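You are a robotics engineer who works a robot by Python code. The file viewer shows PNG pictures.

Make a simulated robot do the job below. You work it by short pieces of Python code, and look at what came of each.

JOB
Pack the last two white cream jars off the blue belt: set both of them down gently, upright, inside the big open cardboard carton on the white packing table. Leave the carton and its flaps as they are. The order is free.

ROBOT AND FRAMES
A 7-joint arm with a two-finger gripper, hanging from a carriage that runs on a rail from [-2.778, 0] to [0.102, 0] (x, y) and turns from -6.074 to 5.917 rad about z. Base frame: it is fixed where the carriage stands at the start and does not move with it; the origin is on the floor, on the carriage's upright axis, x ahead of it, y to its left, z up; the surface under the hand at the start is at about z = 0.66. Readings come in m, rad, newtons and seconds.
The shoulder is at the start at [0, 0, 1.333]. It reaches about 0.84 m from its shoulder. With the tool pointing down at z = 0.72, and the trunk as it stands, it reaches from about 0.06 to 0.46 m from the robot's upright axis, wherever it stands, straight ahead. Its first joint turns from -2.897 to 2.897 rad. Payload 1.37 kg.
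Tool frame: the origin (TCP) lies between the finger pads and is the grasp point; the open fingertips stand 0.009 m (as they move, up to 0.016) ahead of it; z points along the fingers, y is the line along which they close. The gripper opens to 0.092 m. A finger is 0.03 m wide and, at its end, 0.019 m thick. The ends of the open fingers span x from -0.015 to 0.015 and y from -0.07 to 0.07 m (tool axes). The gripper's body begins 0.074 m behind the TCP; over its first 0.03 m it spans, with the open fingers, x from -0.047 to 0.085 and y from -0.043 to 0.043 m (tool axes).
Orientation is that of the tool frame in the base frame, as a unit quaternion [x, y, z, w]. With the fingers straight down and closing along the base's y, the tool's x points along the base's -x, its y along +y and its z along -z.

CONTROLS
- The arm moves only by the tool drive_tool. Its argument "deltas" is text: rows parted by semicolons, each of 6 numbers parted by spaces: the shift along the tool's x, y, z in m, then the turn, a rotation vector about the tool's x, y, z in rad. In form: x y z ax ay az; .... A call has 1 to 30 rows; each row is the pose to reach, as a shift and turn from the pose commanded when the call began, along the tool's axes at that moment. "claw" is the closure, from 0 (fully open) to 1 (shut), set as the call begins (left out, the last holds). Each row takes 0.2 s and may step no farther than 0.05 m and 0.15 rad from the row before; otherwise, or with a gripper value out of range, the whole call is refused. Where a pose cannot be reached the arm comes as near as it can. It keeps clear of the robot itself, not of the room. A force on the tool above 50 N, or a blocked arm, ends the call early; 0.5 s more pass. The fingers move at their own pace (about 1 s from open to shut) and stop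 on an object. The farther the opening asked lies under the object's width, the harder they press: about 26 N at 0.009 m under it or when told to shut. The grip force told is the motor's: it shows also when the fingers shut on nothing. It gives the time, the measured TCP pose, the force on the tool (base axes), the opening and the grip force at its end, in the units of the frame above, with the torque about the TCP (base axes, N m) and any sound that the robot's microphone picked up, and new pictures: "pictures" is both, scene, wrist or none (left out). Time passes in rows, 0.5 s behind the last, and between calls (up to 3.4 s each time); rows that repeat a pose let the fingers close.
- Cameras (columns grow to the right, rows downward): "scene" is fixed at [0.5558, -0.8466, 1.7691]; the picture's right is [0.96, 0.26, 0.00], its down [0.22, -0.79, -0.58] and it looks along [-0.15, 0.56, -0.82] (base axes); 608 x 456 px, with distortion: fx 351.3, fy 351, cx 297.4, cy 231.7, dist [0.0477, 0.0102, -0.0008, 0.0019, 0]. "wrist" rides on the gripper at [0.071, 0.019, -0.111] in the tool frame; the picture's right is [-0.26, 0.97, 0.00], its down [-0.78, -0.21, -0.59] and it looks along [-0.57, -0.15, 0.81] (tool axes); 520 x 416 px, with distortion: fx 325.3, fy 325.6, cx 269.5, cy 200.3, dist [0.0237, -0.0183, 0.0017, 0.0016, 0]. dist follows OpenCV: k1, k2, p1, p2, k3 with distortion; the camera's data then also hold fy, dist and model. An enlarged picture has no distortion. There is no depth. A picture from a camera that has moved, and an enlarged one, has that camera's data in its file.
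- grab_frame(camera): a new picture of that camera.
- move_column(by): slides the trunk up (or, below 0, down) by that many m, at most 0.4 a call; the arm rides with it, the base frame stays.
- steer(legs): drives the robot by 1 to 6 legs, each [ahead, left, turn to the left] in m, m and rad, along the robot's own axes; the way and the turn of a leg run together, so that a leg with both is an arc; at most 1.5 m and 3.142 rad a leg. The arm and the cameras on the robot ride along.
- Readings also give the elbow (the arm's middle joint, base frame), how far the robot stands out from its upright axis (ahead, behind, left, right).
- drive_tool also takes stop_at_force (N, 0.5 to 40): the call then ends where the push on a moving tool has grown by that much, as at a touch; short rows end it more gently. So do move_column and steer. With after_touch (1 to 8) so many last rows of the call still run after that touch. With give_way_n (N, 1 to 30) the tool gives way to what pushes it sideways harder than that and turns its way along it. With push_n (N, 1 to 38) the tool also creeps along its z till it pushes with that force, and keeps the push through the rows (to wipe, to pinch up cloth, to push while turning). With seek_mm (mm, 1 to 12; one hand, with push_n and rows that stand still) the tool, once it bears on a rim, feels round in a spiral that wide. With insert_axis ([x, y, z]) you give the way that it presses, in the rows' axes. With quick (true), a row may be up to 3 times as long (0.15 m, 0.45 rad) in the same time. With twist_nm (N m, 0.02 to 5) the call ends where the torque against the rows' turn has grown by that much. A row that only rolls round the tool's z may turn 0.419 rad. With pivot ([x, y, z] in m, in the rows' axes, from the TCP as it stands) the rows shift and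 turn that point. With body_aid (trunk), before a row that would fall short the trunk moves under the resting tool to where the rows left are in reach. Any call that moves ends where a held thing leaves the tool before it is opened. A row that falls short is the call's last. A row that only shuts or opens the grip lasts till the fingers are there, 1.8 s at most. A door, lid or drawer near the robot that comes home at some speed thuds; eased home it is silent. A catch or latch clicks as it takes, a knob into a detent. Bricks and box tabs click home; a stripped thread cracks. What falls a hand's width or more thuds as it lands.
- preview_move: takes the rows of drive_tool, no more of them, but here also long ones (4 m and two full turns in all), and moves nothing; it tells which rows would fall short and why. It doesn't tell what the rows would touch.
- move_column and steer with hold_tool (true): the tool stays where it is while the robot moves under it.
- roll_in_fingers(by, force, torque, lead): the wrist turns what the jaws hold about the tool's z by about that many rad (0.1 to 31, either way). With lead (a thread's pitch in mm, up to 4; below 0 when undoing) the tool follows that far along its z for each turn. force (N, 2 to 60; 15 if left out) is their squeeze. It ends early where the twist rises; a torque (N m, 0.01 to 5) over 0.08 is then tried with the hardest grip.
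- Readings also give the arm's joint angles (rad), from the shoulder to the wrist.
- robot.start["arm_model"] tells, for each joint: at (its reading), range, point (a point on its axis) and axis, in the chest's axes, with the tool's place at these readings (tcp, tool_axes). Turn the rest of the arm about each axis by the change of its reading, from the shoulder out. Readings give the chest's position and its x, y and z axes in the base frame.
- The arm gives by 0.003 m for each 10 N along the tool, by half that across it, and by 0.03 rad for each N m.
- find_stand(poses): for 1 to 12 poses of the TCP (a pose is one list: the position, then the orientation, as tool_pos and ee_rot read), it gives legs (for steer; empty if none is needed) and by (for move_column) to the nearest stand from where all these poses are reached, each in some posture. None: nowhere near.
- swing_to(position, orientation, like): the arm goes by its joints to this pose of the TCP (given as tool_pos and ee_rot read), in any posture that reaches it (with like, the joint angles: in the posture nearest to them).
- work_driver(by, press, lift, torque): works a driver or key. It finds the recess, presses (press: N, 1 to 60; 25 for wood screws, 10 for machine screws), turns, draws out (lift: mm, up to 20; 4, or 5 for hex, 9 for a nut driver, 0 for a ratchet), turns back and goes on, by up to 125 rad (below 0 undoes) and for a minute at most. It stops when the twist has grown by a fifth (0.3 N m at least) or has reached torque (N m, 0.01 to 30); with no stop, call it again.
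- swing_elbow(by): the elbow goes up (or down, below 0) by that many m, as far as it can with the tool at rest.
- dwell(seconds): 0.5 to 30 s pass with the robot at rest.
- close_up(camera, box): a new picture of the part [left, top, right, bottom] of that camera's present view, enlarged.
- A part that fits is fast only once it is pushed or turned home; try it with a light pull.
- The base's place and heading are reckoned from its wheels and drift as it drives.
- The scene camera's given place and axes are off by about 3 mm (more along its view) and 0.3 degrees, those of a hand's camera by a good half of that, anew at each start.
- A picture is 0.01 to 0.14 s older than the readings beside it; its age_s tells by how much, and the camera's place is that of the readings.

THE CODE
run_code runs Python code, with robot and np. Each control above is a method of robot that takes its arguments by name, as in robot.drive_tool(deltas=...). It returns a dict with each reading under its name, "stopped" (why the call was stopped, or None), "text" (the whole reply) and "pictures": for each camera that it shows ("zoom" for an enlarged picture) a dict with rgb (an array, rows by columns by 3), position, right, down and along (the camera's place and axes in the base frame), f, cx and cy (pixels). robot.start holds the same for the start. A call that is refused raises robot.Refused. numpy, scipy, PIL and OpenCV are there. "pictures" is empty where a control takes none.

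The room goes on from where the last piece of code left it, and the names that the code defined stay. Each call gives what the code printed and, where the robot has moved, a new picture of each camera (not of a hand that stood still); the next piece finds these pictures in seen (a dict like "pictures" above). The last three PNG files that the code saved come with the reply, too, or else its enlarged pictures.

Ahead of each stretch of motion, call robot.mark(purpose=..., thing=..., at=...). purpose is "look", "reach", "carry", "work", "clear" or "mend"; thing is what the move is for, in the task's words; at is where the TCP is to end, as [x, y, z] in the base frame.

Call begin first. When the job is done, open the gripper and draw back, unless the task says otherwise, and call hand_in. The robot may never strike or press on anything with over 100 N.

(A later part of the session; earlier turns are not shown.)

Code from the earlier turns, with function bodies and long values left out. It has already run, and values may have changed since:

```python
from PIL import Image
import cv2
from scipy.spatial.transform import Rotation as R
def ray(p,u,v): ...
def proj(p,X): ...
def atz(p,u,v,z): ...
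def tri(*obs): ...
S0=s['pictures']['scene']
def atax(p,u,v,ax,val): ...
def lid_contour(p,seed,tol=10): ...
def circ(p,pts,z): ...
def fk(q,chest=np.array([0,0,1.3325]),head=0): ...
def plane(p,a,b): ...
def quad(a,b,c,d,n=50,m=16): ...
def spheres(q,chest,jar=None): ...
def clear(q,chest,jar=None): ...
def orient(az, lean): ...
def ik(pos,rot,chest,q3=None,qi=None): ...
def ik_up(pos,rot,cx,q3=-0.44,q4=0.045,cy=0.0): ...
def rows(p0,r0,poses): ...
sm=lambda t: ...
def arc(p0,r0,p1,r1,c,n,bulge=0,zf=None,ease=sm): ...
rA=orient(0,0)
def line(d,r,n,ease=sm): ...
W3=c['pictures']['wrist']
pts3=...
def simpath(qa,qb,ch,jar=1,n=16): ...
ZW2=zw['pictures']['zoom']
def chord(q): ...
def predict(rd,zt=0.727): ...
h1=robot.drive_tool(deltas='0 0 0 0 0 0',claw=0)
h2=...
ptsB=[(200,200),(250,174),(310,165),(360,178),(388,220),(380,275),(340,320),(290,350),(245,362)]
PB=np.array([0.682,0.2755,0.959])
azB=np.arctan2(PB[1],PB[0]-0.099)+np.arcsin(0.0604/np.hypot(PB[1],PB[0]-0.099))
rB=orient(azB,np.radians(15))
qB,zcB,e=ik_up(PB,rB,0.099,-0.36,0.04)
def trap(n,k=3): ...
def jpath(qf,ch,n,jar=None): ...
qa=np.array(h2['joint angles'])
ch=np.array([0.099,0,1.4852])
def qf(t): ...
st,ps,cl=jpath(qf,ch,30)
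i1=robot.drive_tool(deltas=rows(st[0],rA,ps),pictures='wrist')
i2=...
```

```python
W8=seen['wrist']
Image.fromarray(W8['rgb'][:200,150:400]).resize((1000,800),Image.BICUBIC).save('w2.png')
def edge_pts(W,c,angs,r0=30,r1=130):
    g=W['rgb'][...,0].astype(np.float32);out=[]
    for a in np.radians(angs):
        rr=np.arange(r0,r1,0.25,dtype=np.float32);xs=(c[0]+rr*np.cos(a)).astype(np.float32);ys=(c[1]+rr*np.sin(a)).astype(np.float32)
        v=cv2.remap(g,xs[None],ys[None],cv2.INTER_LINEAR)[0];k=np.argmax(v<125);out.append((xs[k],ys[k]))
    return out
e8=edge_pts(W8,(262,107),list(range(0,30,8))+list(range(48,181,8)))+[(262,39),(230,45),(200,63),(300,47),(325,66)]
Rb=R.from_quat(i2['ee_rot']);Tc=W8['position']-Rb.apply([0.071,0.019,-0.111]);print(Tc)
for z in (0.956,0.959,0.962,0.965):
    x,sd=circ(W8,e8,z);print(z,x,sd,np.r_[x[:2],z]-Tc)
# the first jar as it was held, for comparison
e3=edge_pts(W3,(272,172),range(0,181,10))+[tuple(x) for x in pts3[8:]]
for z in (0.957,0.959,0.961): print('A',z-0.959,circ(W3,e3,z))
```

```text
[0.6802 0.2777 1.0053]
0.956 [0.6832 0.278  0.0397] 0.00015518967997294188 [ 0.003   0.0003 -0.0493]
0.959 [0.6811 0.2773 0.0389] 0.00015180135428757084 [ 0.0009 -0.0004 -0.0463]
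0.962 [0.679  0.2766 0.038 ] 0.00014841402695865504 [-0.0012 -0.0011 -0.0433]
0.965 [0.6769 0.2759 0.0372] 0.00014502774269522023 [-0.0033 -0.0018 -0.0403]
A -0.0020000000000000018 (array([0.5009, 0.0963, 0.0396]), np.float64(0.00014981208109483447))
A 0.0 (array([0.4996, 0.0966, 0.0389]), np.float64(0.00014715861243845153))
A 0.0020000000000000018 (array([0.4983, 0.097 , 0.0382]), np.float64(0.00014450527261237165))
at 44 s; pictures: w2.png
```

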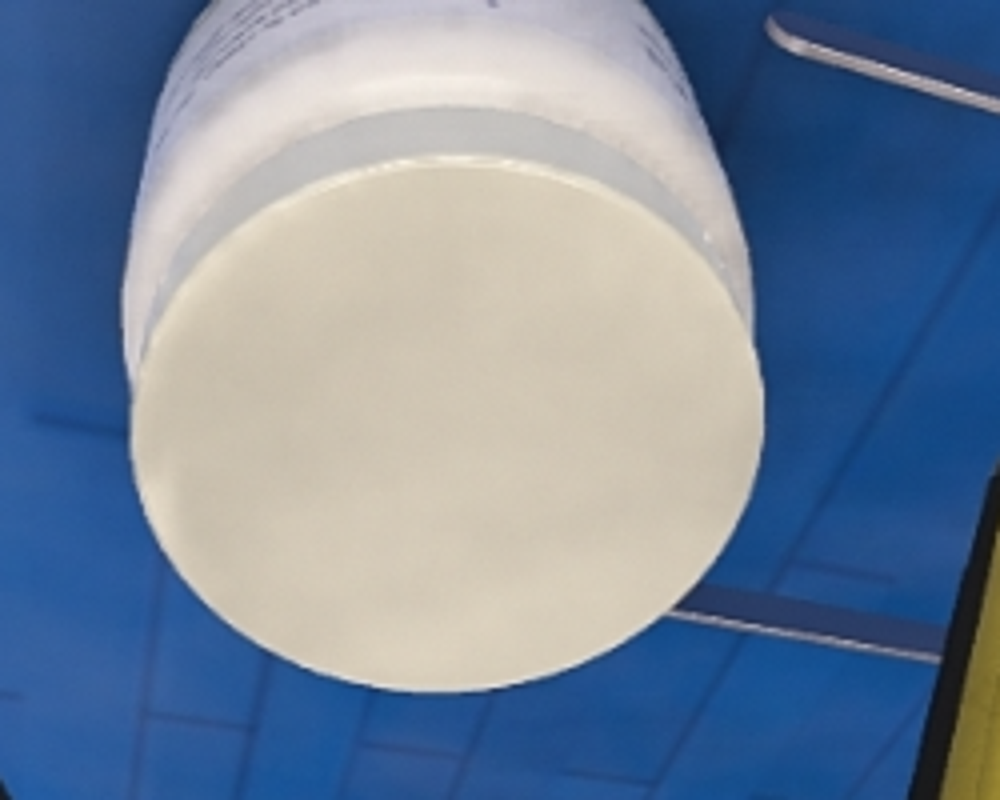

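```python
robot.mark(purpose='reach',thing='second white cream jar on the blue belt',at=[0.681,0.276,0.958])
j1=robot.move_column(by=-0.0495);print(j1['text'],chord(j1['joint angles']))
if j1['stopped'] is None and abs(j1['tool_pos'][2]-0.9585)<0.003 and np.linalg.norm(j1['force'])<2.5:
    j2=robot.drive_tool(deltas='0 0 0 0 0 0',claw=0.4);print(j2['text'])
zz=robot.close_up(camera='scene',box=[376,88,456,153]);Image.fromarray(zz['pictures']['zoom']['rgb']).save('zz.png')
```

```text
time_s: 45.1
tool_pos: [0.6805, 0.2764, 0.9568]
ee_rot: [-0.262, 0.956, 0.033, 0.127]
force: [0.4, 0.5, -1.4]
torque: [0.0, 0.0, -0.02]
gripper_width: 0.0915
gripper_force: 0.0
joint angles: [-0.538, 1.569, -0.326, 0.042, -0.003, -1.023, 0.003]
elbow: [0.3677, 0.1607, 1.2913]
trunk travel left (down, up): [-0.346, 0.314]
robot x, y, heading: [0.0992, 0.0004, 0.001]
stands out: [0.632, 0.094, 0.347, 0.131]
chest position: [0.0982, -0.0, 1.3078]
chest axes: [[1.0, 0.0, -0.0001], [0.0, 1.0, 0.0], [0.0001, 0.0, 1.0]] 0.5991122645506518
time_s: 46.5
tool_pos: [0.681, 0.2772, 0.9567]
ee_rot: [-0.262, 0.956, 0.032, 0.126]
force: [0.6, 0.1, -0.3]
mean force: [-0.06, 0.0, 0.05]
torque: [0.01, 0.02, 0.04]
gripper_width: 0.0779
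gripper_force: 23.7
joint angles: [-0.539, 1.559, -0.321, 0.052, -0.005, -1.031, 0.005]
elbow: [0.3672, 0.1624, 1.2873]
joints allow a turn about the tool's z of: [2.967, -2.967]
trunk travel left (down, up): [-0.346, 0.314]
robot x, y, heading: [0.0992, 0.0004, 0.001]
stands out: [0.625, 0.094, 0.348, 0.131]
chest position: [0.0981, -0.0, 1.3077]
chest axes: [[1.0, 0.0, -0.0002], [0.0, 1.0, 0.0], [0.0002, 0.0, 1.0]]
at 47 s; pictures: scene, wrist, zz.png
```

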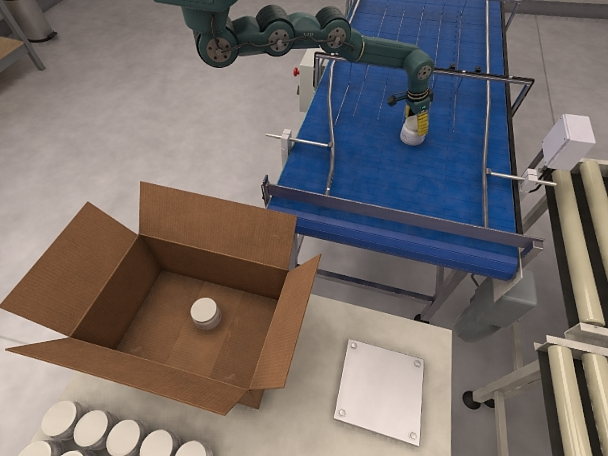

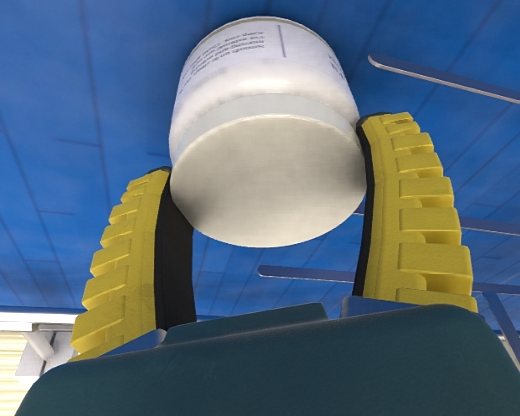

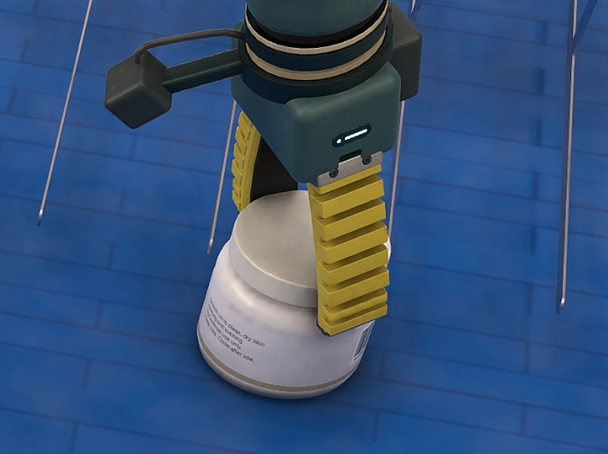

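```python
PB2=np.array([0.025,-0.555,0.733])
robot.mark(purpose='carry',thing='second white cream jar into the carton',at=PB2.tolist())
k1=robot.move_column(by=0.2);print(k1['text'],chord(k1['joint angles']))
az2=np.arctan2(PB2[1],PB2[0]-0.099)+np.arcsin(0.0604/np.hypot(PB2[1],PB2[0]-0.099))
rB2=orient(az2,np.radians(15))
qE,zcE,e=ik_up(PB2,rB2,0.099,-0.38,0.035);print(qE,zcE,chord(qE),clear(qE,[0.099,0,zcE],1))
qa=np.array(k1['joint angles']);ch=np.array([0.099,0,k1['chest position'][2]])
def qf(t):
    q=qa+(qE-qa)*t**5
    w=1-(1-t)**1.35
    q[0]=qa[0]+(qE[0]-qa[0])*w;q[6]=qa[6]+(qE[6]-qa[6])*w;q[4]=0
    q[5]=-(q[1]+q[2]+q[3])+np.radians(15)
    return q
st,ps,cl=jpath(qf,ch,30,1)
print(st[0],k1['tool_pos'])
for (x,_),c_ in zip(ps,cl): print(x,c_)
```

```text
time_s: 49.5
tool_pos: [0.6805, 0.2769, 1.157]
ee_rot: [-0.262, 0.956, 0.032, 0.126]
force: [-0.4, 0.3, -3.2]
torque: [0.02, 0.0, 0.01]
gripper_width: 0.0776
gripper_force: 23.3
joint angles: [-0.539, 1.592, -0.396, 0.098, -0.003, -1.035, 0.003]
elbow: [0.3687, 0.1604, 1.4881]
trunk travel left (down, up): [-0.546, 0.114]
robot x, y, heading: [0.0992, 0.0004, 0.001]
stands out: [0.624, 0.094, 0.347, 0.131]
chest position: [0.097, -0.0004, 1.506]
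chest axes: [[1.0, 0.0, -0.0002], [0.0, 1.0, -0.0001], [0.0002, 0.0001, 1.0]] 0.599452652530071
[ 1.5953  1.2562 -0.38    0.035   0.0001 -0.6494  0.0001] 1.2756693201782596 0.5966906516676183 {'up': 0.186, 'mid': 0.053, 'fore': 0.022, 'wrist': 0.059, 'hand': 0.043, 'cam': 0.036, 'f1': 0.126, 'f2': 0.014, 'jar': 0.034}
len 1.4396589381774811 step 0.053306344735919366 turn 0.0826259698448439
[0.6809 0.2776 1.1561] [0.6805, 0.2769, 1.157]
[0.6865 0.2655 1.1561] ('up', 0.5)
[0.697  0.241  1.1561] ('up', 0.5)
[0.7108 0.2035 1.1561] ('up', 0.5)
[0.7255 0.1522 1.1561] ('jar', 0.497)
[0.7359 0.1    1.1561] ('jar', 0.463)
[0.742  0.047  1.1561] ('jar', 0.429)
[ 0.7437 -0.0063  1.1561] ('jar', 0.396)
[ 0.741  -0.0595  1.1561] ('jar', 0.362)
[ 0.7338 -0.1123  1.156 ] ('jar', 0.321)
[ 0.7224 -0.1644  1.1559] ('jar', 0.277)
[ 0.7066 -0.2153  1.1557] ('jar', 0.234)
[ 0.6867 -0.2647  1.1554] ('jar', 0.192)
[ 0.6627 -0.3123  1.155 ] ('jar', 0.152)
[ 0.6348 -0.3578  1.1543] ('jar', 0.117)
[ 0.6032 -0.4007  1.1533] ('jar', 0.088)
[ 0.5681 -0.4408  1.152 ] ('jar', 0.062)
[ 0.5297 -0.4777  1.1501] ('jar', 0.04)
[ 0.4883 -0.5112  1.1475] ('jar', 0.028)
[ 0.4442 -0.5409  1.1439] ('jar', 0.037)
[ 0.3977 -0.5664  1.1391] ('jar', 0.063)
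[ 0.3492 -0.5875  1.1327] ('jar', 0.099)
[ 0.2991 -0.6038  1.1241] ('jar', 0.122)
[ 0.2482 -0.6147  1.1128] ('jar', 0.107)
[ 0.1973 -0.6197  1.0978] ('jar', 0.096)
[ 0.1478 -0.6182  1.0782] ('jar', 0.088)
[ 0.1017 -0.6096  1.053 ] ('jar', 0.085)
[ 0.062  -0.5933  1.0216] ('jar', 0.086)
[ 0.0389 -0.5761  0.9941] ('jar', 0.067)
[ 0.028  -0.5624  0.974 ] ('jar', 0.048)
[ 0.025  -0.555   0.9633] ('jar', 0.041)
at 49 s; pictures: scene, wrist
```

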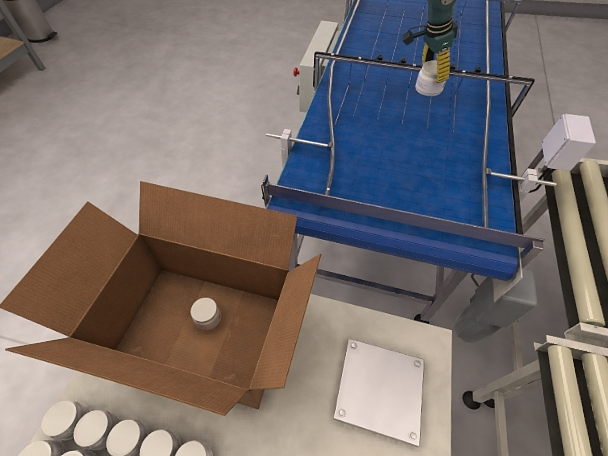

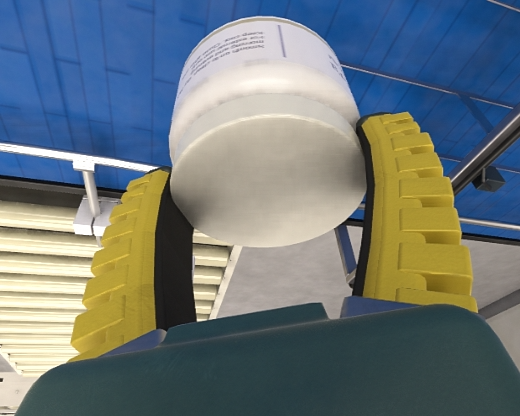

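```python
trap.__defaults__=(1,)
st,ps,cl=jpath(qf,ch,30,1)
rw=rows(st[0],rB,ps)
pv=robot.preview_move(deltas=rw)['text'];print(pv)
if 'every row' in pv:
    robot.mark(purpose='carry',thing='second white cream jar into the carton',at=PB2.tolist())
    k2=robot.drive_tool(deltas=rw);print(k2['text'],chord(k2['joint angles']),predict(k2,0.733))
```

```text
len 1.4396589381774811 step 0.04963175023919187 turn 0.07692692384990121
every row is in reach
time_s: 56.4
tool_pos: [0.0247, -0.5561, 0.9657]
ee_rot: [0.71, 0.693, -0.092, 0.089]
force: [0.2, -0.2, -3.4]
torque: [-0.05, -0.01, -0.01]
gripper_width: 0.0776
gripper_force: 23.6
joint angles: [1.595, 1.274, -0.419, 0.068, -0.002, -0.663, 0.002]
elbow: [0.0915, -0.2893, 1.3865]
joints allow a turn about the tool's z of: [2.967, -2.967]
trunk travel left (down, up): [-0.546, 0.114]
robot x, y, heading: [0.0992, 0.0004, 0.001]
stands out: [0.32, 0.132, 0.094, 0.58]
chest position: [0.0972, -0.0001, 1.5058]
chest axes: [[1.0, 0.0, 0.0], [0.0, 1.0, 0.0003], [0.0, -0.0003, 1.0]] 0.5969345578162503 (array([ 0.0248, -0.5564]), {'up': 0.186, 'mid': 0.05, 'fore': 0.021, 'wrist': 0.059, 'hand': 0.043, 'cam': 0.038, 'f1': 0.126, 'f2': 0.014, 'jar': 0.034})
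at 56 s; pictures: scene, wrist
```

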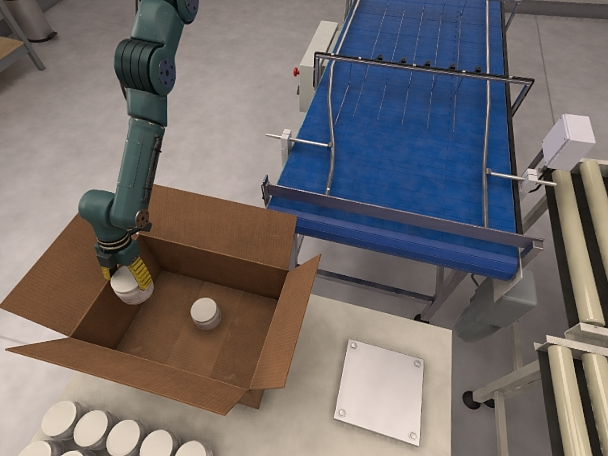

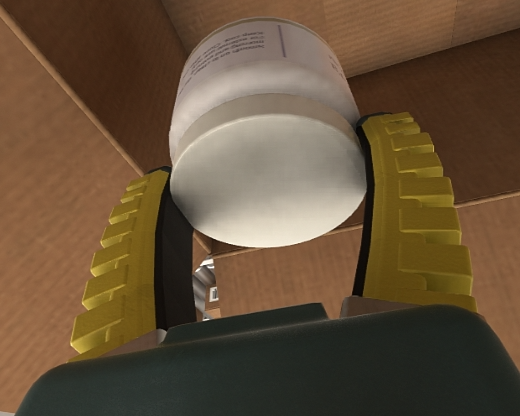

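```python
W9=seen['wrist']
wx=[atz(W9,15,30,0.893),atz(W9,140,177,0.893)];print(wx)
if max(w[0] for w in wx)<-0.06:
    k3=robot.move_column(by=-0.222);print(k3['text'],predict(k3,0.733))
```

```text
[array([-0.0727, -0.4928,  0.893 ]), array([-0.0746, -0.5945,  0.893 ])]
time_s: 59.8
tool_pos: [0.0238, -0.5571, 0.745]
ee_rot: [0.709, 0.693, -0.092, 0.09]
force: [0.5, 0.4, -2.9]
torque: [-0.01, -0.01, -0.01]
gripper_width: 0.0776
gripper_force: 23.2
joint angles: [1.595, 1.251, -0.384, 0.061, -0.002, -0.667, 0.0]
elbow: [0.0895, -0.289, 1.1644]
trunk travel left (down, up): [-0.324, 0.336]
robot x, y, heading: [0.0992, 0.0004, 0.001]
stands out: [0.32, 0.132, 0.094, 0.581]
chest position: [0.0984, -0.0002, 1.2874]
chest axes: [[1.0, 0.0, 0.0], [0.0, 1.0, 0.0002], [0.0, -0.0002, 1.0]] (array([ 0.0248, -0.5574]), {'up': 0.184, 'mid': 0.049, 'fore': 0.02, 'wrist': 0.059, 'hand': 0.043, 'cam': 0.039, 'f1': 0.126, 'f2': 0.014, 'jar': 0.034})
at 60 s; pictures: scene, wrist
```

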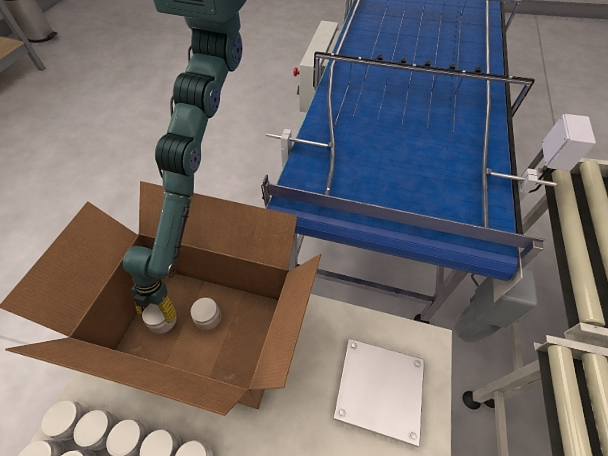

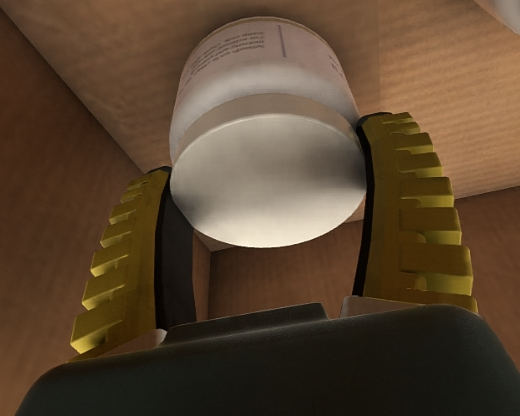

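```python
k4=robot.move_column(by=-0.012,stop_at_force=9);print(k4['text'])
```

```text
time_s: 61.1
tool_pos: [0.024, -0.5567, 0.7339]
ee_rot: [0.71, 0.692, -0.094, 0.087]
force: [0.6, 1.7, 2.6]
torque: [0.05, 0.07, -0.03]
gripper_width: 0.078
gripper_force: 23.7
joint angles: [1.592, 1.248, -0.375, 0.056, -0.009, -0.668, 0.009]
elbow: [0.0913, -0.2882, 1.1519]
trunk travel left (down, up): [-0.312, 0.348]
robot x, y, heading: [0.0992, 0.0004, 0.001]
stands out: [0.32, 0.131, 0.094, 0.582]
chest position: [0.0964, 0.0011, 1.2745]
chest axes: [[1.0, 0.0, 0.0], [0.0, 1.0, 0.0001], [0.0, -0.0001, 1.0]]
at 61 s; pictures: scene, wrist
```

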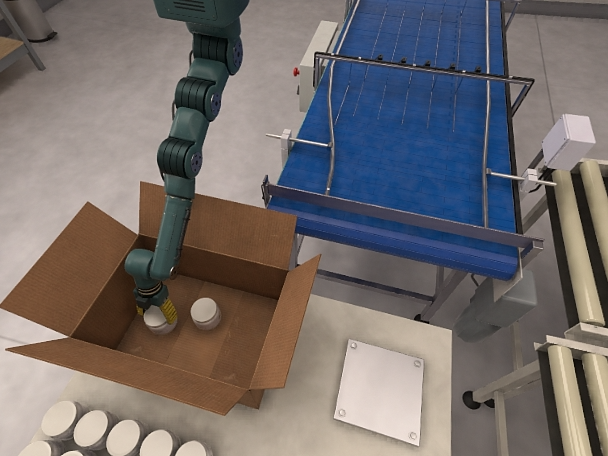

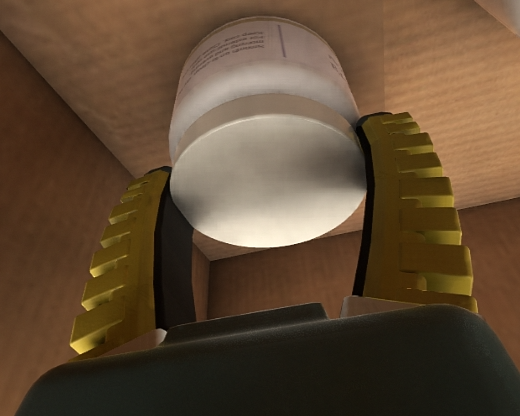

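```python
robot.mark(purpose='clear',thing='second white cream jar in the carton',at=[0.024,-0.557,1.067])
l1=robot.drive_tool(deltas='0 0 0 0 0 0',claw=0);print(l1['text'])
if l1['gripper_width']>0.088:
    l2=robot.move_column(by=0.335);print(l2['text'])
zf=robot.close_up(camera='scene',box=[0,170,340,425])['pictures']['zoom']
Image.fromarray(zf['rgb']).resize((1216,908),Image.LANCZOS).save('zf.png')
Sf=robot.grab_frame(camera='scene')['pictures']['scene']
Image.fromarray(np.clip(np.abs(Sf['rgb'].astype(int)-S0['rgb'].astype(int))*3,0,255).astype(np.uint8)).save('diff.png')
```

```text
time_s: 62.7
tool_pos: [0.0241, -0.5563, 0.7344]
ee_rot: [0.709, 0.693, -0.093, 0.089]
force: [-0.9, -0.5, -0.2]
mean force: [0.05, 0.0, -0.47]
torque: [-0.04, 0.01, 0.0]
gripper_width: 0.0922
gripper_force: 0.0
joint angles: [1.593, 1.257, -0.379, 0.044, -0.003, -0.661, 0.003]
elbow: [0.0917, -0.29, 1.1535]
joints allow a turn about the tool's z of: [2.967, -2.967]
trunk travel left (down, up): [-0.314, 0.346]
robot x, y, heading: [0.0992, 0.0004, 0.001]
stands out: [0.32, 0.145, 0.094, 0.581]
chest position: [0.0964, 0.001, 1.2745]
chest axes: [[1.0, 0.0, 0.0], [0.0, 1.0, 0.0], [0.0, 0.0, 1.0]]
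time_s: 68.0
tool_pos: [0.0244, -0.557, 1.0691]
ee_rot: [0.709, 0.693, -0.093, 0.089]
force: [-0.7, -0.2, -0.4]
torque: [-0.03, 0.0, 0.01]
gripper_width: 0.0922
gripper_force: 0.0
joint angles: [1.593, 1.304, -0.463, 0.08, -0.003, -0.663, 0.003]
elbow: [0.092, -0.2913, 1.4883]
trunk travel left (down, up): [-0.649, 0.011]
robot x, y, heading: [0.0992, 0.0004, 0.001]
stands out: [0.32, 0.145, 0.094, 0.581]
chest position: [0.0985, 0.0, 1.6072]
chest axes: [[1.0, 0.0, 0.0], [0.0, 1.0, 0.0], [0.0, 0.0, 1.0]]
at 68 s; pictures: scene, wrist, zf.png, diff.png
```

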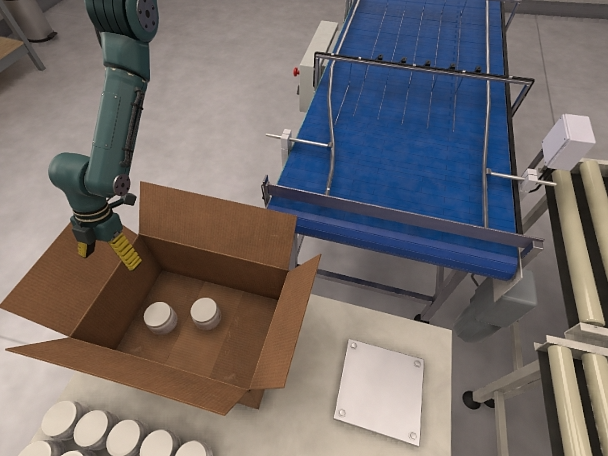

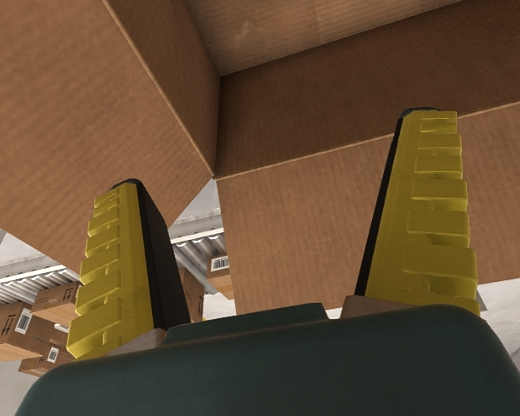

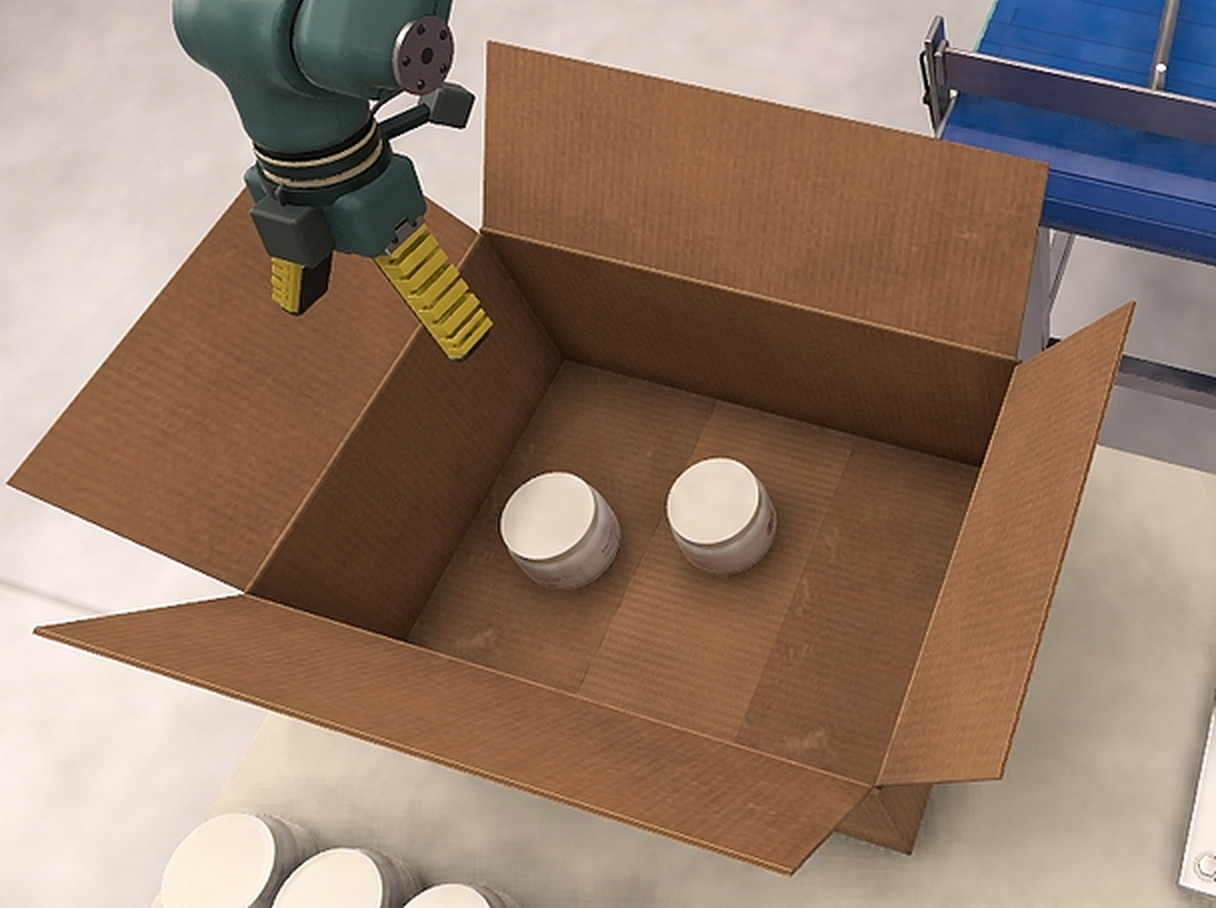

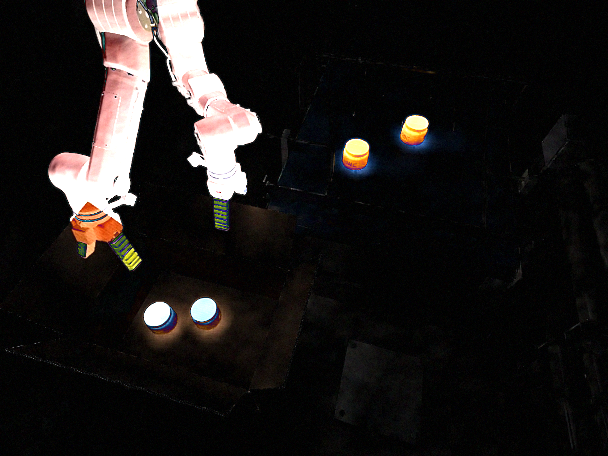

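Request:
hand_in()

```text
Handed in.
```

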